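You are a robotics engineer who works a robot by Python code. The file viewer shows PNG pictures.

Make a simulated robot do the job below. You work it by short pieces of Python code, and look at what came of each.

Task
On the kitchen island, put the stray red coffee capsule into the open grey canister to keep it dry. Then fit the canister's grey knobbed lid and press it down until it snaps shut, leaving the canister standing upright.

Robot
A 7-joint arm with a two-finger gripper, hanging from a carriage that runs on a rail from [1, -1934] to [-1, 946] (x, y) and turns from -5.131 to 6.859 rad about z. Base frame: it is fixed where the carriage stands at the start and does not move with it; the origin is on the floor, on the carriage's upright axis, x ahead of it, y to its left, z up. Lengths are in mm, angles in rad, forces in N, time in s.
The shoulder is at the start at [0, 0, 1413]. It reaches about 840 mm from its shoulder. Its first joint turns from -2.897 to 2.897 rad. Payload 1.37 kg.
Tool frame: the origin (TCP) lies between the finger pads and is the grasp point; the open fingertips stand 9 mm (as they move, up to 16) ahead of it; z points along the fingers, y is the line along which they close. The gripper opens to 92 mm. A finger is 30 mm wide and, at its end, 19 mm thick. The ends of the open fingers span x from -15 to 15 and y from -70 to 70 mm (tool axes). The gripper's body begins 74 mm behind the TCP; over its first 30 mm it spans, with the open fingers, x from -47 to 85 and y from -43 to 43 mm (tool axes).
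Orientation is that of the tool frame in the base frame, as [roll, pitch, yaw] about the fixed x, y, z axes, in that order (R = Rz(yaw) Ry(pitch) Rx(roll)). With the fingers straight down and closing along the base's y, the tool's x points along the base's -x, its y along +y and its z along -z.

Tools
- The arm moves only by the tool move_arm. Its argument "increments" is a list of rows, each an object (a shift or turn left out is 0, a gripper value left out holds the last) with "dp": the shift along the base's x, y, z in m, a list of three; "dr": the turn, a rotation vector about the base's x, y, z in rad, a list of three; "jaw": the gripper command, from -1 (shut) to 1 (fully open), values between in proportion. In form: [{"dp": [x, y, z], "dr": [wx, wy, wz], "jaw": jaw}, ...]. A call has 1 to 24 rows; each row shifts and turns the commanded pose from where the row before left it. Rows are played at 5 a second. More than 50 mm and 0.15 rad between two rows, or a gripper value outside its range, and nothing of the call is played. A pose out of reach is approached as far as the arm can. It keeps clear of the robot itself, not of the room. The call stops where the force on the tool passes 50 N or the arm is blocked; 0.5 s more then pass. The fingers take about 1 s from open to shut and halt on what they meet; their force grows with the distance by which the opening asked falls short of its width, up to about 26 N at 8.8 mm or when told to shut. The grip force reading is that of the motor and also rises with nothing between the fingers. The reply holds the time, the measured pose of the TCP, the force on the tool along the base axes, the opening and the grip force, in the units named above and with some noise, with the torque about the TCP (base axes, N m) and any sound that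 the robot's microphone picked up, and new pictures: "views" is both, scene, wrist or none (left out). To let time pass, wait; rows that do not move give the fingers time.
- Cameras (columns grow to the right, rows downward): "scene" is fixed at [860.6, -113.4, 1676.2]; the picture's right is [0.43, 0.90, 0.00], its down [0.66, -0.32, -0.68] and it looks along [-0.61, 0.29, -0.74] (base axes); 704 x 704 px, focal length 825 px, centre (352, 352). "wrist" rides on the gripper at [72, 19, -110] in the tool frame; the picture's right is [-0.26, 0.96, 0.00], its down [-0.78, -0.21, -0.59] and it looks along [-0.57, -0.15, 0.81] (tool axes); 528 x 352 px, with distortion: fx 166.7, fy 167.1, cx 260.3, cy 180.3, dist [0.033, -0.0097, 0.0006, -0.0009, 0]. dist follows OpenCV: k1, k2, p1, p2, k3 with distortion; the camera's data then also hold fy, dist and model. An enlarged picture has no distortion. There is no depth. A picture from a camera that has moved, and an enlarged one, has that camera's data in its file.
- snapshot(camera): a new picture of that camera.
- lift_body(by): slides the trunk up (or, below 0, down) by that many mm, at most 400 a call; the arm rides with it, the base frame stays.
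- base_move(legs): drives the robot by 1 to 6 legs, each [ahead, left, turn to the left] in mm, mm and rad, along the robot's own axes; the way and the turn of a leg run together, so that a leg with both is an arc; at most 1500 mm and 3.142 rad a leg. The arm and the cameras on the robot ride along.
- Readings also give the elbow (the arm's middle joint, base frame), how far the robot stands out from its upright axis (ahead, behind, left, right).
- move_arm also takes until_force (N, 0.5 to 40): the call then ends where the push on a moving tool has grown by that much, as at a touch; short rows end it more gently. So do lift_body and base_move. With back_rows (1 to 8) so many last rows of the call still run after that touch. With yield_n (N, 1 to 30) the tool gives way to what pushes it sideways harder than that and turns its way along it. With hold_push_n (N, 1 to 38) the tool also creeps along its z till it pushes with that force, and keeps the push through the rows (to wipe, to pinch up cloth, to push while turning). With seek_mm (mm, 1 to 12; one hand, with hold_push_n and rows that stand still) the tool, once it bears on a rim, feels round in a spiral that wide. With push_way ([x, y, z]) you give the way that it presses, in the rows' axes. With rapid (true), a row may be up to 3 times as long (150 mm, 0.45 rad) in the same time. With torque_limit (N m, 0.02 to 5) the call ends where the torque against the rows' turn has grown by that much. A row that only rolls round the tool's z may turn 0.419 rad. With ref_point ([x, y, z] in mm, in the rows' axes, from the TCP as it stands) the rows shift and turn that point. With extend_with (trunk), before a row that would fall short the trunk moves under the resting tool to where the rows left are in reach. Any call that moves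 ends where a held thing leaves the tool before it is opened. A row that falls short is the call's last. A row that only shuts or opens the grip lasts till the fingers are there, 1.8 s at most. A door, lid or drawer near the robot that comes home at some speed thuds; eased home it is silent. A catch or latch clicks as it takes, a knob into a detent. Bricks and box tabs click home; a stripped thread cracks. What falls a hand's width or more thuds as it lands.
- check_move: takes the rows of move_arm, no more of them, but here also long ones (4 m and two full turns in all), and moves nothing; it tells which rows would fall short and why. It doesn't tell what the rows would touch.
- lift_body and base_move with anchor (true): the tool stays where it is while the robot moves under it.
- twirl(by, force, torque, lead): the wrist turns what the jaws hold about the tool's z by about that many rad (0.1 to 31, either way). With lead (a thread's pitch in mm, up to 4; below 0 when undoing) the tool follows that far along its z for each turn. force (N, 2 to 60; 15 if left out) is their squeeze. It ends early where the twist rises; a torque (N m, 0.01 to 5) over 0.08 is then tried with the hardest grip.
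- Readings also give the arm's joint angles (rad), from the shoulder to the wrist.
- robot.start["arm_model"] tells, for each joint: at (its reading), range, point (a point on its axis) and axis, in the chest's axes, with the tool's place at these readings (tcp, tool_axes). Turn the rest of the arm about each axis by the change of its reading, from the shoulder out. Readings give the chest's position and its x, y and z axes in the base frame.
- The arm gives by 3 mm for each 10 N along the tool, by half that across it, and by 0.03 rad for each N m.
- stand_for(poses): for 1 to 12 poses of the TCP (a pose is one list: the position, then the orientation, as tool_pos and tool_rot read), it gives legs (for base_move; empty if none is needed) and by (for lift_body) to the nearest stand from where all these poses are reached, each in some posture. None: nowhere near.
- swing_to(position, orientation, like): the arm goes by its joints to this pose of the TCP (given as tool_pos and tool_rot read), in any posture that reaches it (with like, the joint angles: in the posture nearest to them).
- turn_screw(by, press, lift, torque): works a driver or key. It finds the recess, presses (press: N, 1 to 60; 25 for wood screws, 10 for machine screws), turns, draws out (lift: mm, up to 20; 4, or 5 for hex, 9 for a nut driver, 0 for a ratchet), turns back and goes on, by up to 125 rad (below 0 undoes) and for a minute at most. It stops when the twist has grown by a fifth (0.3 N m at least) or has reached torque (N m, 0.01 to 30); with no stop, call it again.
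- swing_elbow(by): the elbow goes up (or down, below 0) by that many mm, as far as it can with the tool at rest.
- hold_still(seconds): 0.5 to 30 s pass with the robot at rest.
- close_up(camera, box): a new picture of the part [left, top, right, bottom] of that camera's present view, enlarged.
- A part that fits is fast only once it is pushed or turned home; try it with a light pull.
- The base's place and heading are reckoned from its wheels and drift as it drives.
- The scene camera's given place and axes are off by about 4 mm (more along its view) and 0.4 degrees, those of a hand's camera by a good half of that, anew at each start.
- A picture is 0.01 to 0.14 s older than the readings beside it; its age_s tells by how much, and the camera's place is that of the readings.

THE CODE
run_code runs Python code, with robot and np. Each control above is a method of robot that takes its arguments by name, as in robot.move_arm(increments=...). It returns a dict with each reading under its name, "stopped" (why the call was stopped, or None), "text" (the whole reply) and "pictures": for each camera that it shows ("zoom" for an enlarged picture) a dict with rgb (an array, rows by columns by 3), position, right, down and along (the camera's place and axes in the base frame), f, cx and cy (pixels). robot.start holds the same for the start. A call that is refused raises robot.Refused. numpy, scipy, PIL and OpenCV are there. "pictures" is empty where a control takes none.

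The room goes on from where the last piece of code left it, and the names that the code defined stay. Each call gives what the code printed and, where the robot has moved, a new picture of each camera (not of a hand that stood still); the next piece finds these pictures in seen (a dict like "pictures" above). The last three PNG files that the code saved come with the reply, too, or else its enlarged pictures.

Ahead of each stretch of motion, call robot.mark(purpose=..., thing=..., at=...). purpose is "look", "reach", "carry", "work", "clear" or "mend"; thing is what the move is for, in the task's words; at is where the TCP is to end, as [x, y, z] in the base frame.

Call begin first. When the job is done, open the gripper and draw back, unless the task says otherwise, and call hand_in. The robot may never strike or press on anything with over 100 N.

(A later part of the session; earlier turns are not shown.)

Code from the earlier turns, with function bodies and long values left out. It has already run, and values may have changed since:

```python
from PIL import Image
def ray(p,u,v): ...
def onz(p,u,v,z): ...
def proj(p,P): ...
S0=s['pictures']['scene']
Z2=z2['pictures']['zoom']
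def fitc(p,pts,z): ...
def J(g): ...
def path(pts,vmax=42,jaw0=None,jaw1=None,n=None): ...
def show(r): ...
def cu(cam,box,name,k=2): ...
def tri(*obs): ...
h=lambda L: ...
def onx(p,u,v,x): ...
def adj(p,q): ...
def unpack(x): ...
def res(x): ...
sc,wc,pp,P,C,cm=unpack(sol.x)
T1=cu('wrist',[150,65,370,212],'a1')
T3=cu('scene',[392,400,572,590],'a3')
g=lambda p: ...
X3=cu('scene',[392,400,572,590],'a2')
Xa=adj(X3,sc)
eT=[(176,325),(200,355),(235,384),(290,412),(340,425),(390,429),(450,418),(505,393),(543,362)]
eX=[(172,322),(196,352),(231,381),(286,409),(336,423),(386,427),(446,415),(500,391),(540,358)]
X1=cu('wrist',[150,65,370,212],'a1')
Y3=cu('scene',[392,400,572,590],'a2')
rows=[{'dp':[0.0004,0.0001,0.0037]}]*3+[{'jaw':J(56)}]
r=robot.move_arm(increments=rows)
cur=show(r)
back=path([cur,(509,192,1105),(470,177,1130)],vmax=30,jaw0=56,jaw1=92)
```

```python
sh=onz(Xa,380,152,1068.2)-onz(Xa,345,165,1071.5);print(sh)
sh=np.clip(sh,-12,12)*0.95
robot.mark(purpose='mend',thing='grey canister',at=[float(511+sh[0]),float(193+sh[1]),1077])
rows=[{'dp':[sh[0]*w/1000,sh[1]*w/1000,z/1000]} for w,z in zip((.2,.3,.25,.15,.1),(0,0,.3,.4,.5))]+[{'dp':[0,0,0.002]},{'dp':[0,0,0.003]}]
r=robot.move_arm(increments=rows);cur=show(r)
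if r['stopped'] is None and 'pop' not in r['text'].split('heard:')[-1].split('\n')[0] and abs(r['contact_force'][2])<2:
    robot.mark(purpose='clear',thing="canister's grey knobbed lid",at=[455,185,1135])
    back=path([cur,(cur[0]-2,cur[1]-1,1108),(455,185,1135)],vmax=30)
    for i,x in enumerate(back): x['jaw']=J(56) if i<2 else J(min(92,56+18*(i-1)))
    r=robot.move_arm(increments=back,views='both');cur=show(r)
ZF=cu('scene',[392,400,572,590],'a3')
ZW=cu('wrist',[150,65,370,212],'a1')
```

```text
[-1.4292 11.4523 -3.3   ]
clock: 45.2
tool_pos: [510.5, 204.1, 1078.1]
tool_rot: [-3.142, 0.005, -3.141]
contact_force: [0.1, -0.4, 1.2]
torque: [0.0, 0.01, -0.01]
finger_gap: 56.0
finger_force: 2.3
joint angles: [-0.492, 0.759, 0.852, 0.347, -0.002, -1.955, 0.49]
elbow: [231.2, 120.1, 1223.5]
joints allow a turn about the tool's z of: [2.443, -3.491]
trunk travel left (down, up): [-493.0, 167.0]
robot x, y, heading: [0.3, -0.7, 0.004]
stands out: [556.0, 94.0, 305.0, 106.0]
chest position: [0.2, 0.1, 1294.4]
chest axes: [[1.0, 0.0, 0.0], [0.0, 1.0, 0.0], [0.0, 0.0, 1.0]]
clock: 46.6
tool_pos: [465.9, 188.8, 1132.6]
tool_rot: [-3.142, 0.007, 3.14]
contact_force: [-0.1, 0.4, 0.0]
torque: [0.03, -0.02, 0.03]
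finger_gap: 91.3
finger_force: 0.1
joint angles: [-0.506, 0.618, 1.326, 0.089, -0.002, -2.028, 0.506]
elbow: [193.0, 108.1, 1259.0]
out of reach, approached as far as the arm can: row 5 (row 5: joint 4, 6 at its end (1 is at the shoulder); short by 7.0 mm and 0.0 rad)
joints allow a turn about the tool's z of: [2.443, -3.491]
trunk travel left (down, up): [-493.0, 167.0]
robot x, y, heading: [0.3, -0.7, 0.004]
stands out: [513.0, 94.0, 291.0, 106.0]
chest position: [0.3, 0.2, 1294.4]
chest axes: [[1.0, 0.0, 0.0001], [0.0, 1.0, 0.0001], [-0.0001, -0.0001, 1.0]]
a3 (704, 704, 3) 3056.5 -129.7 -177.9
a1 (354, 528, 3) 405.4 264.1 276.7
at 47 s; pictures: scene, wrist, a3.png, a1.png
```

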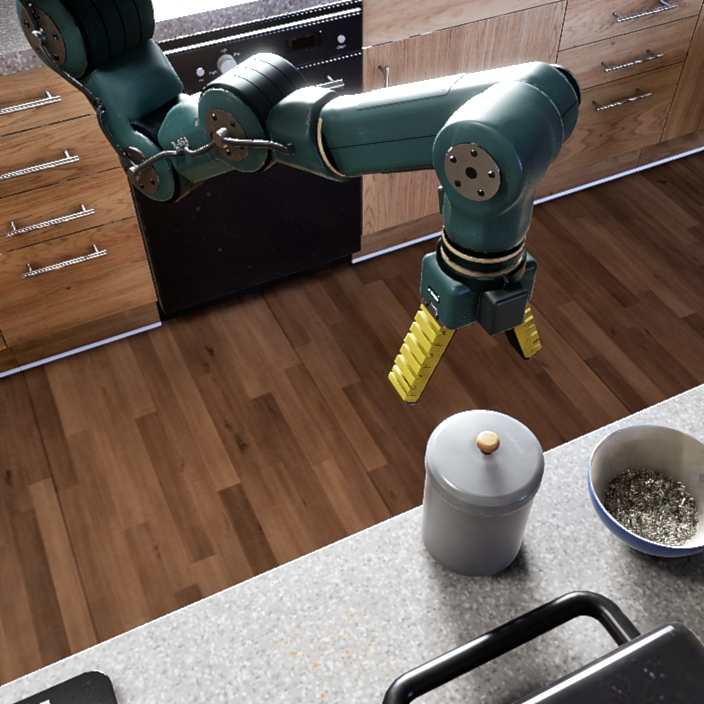

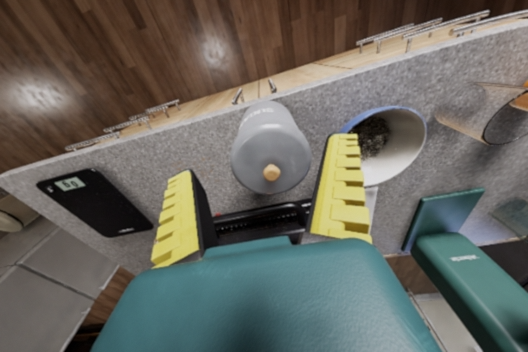

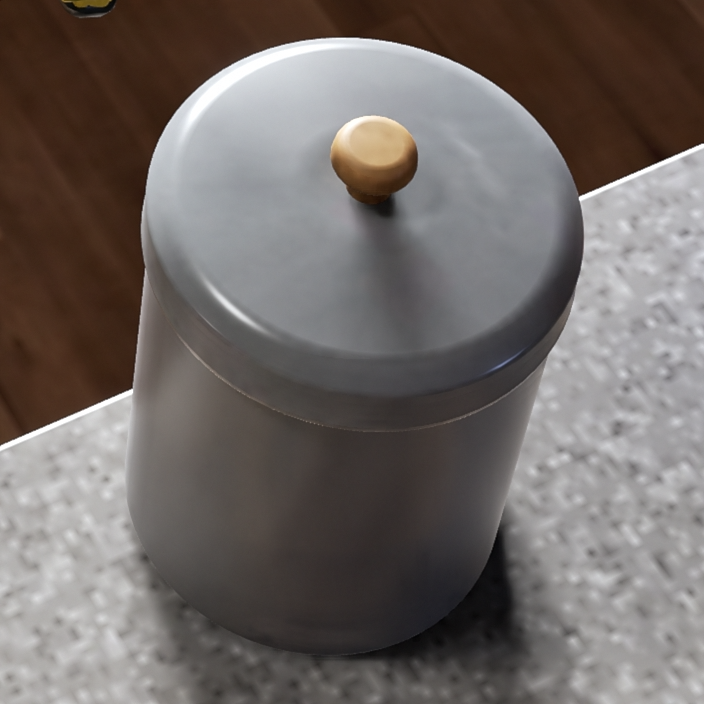

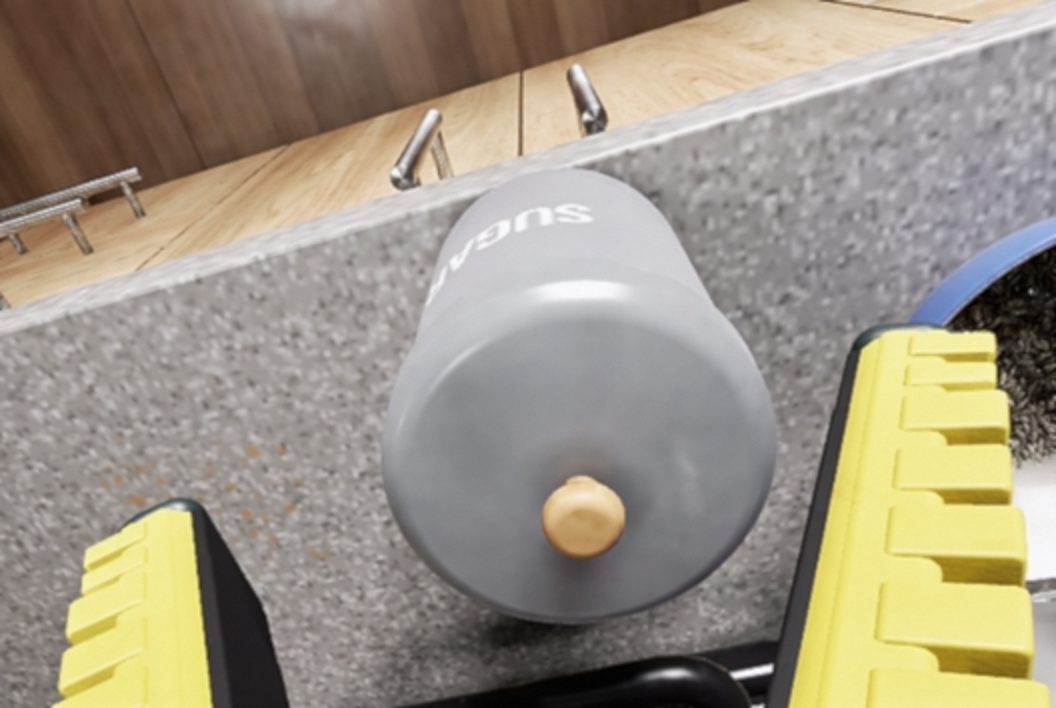

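```python
SF=robot.snapshot(camera='scene')['pictures']['scene']
Image.fromarray(np.clip(128+(g(ZF)-g(Y3))*3,0,255).astype(np.uint8)).save('a1.png')
Image.fromarray(np.clip(128+(g(ZF)-g(Z2))*3,0,255).astype(np.uint8)).save('a2.png')
Image.fromarray(np.clip(128+(g(SF)-g(S0))*2,0,255).astype(np.uint8)).save('a3.png')
```

```text
at 47 s; pictures: a1.png, a2.png, a3.png
```

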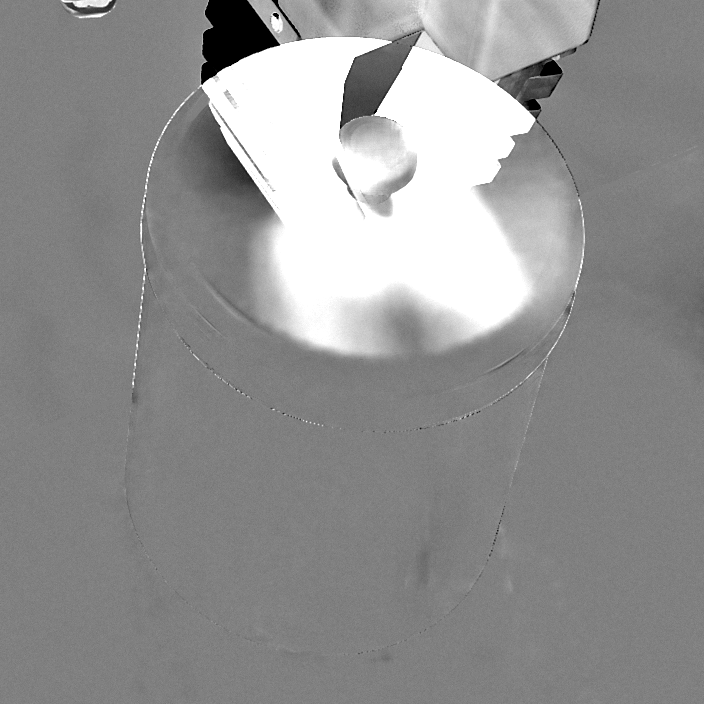

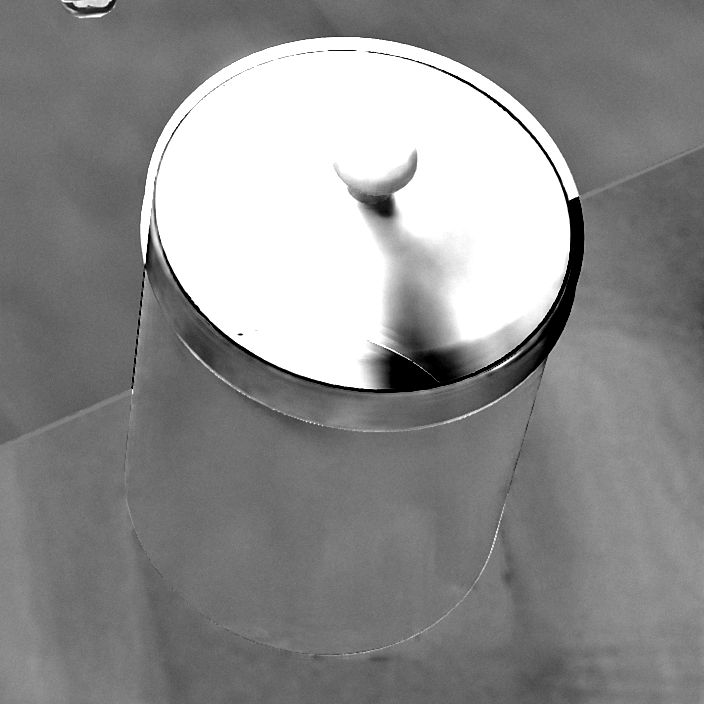

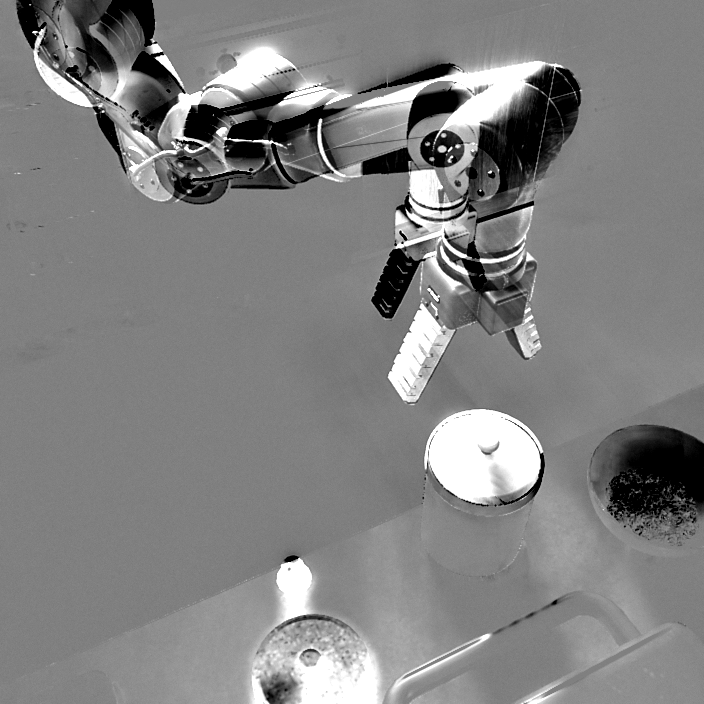

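Request:
hand_in()

```text
Handed in.
```

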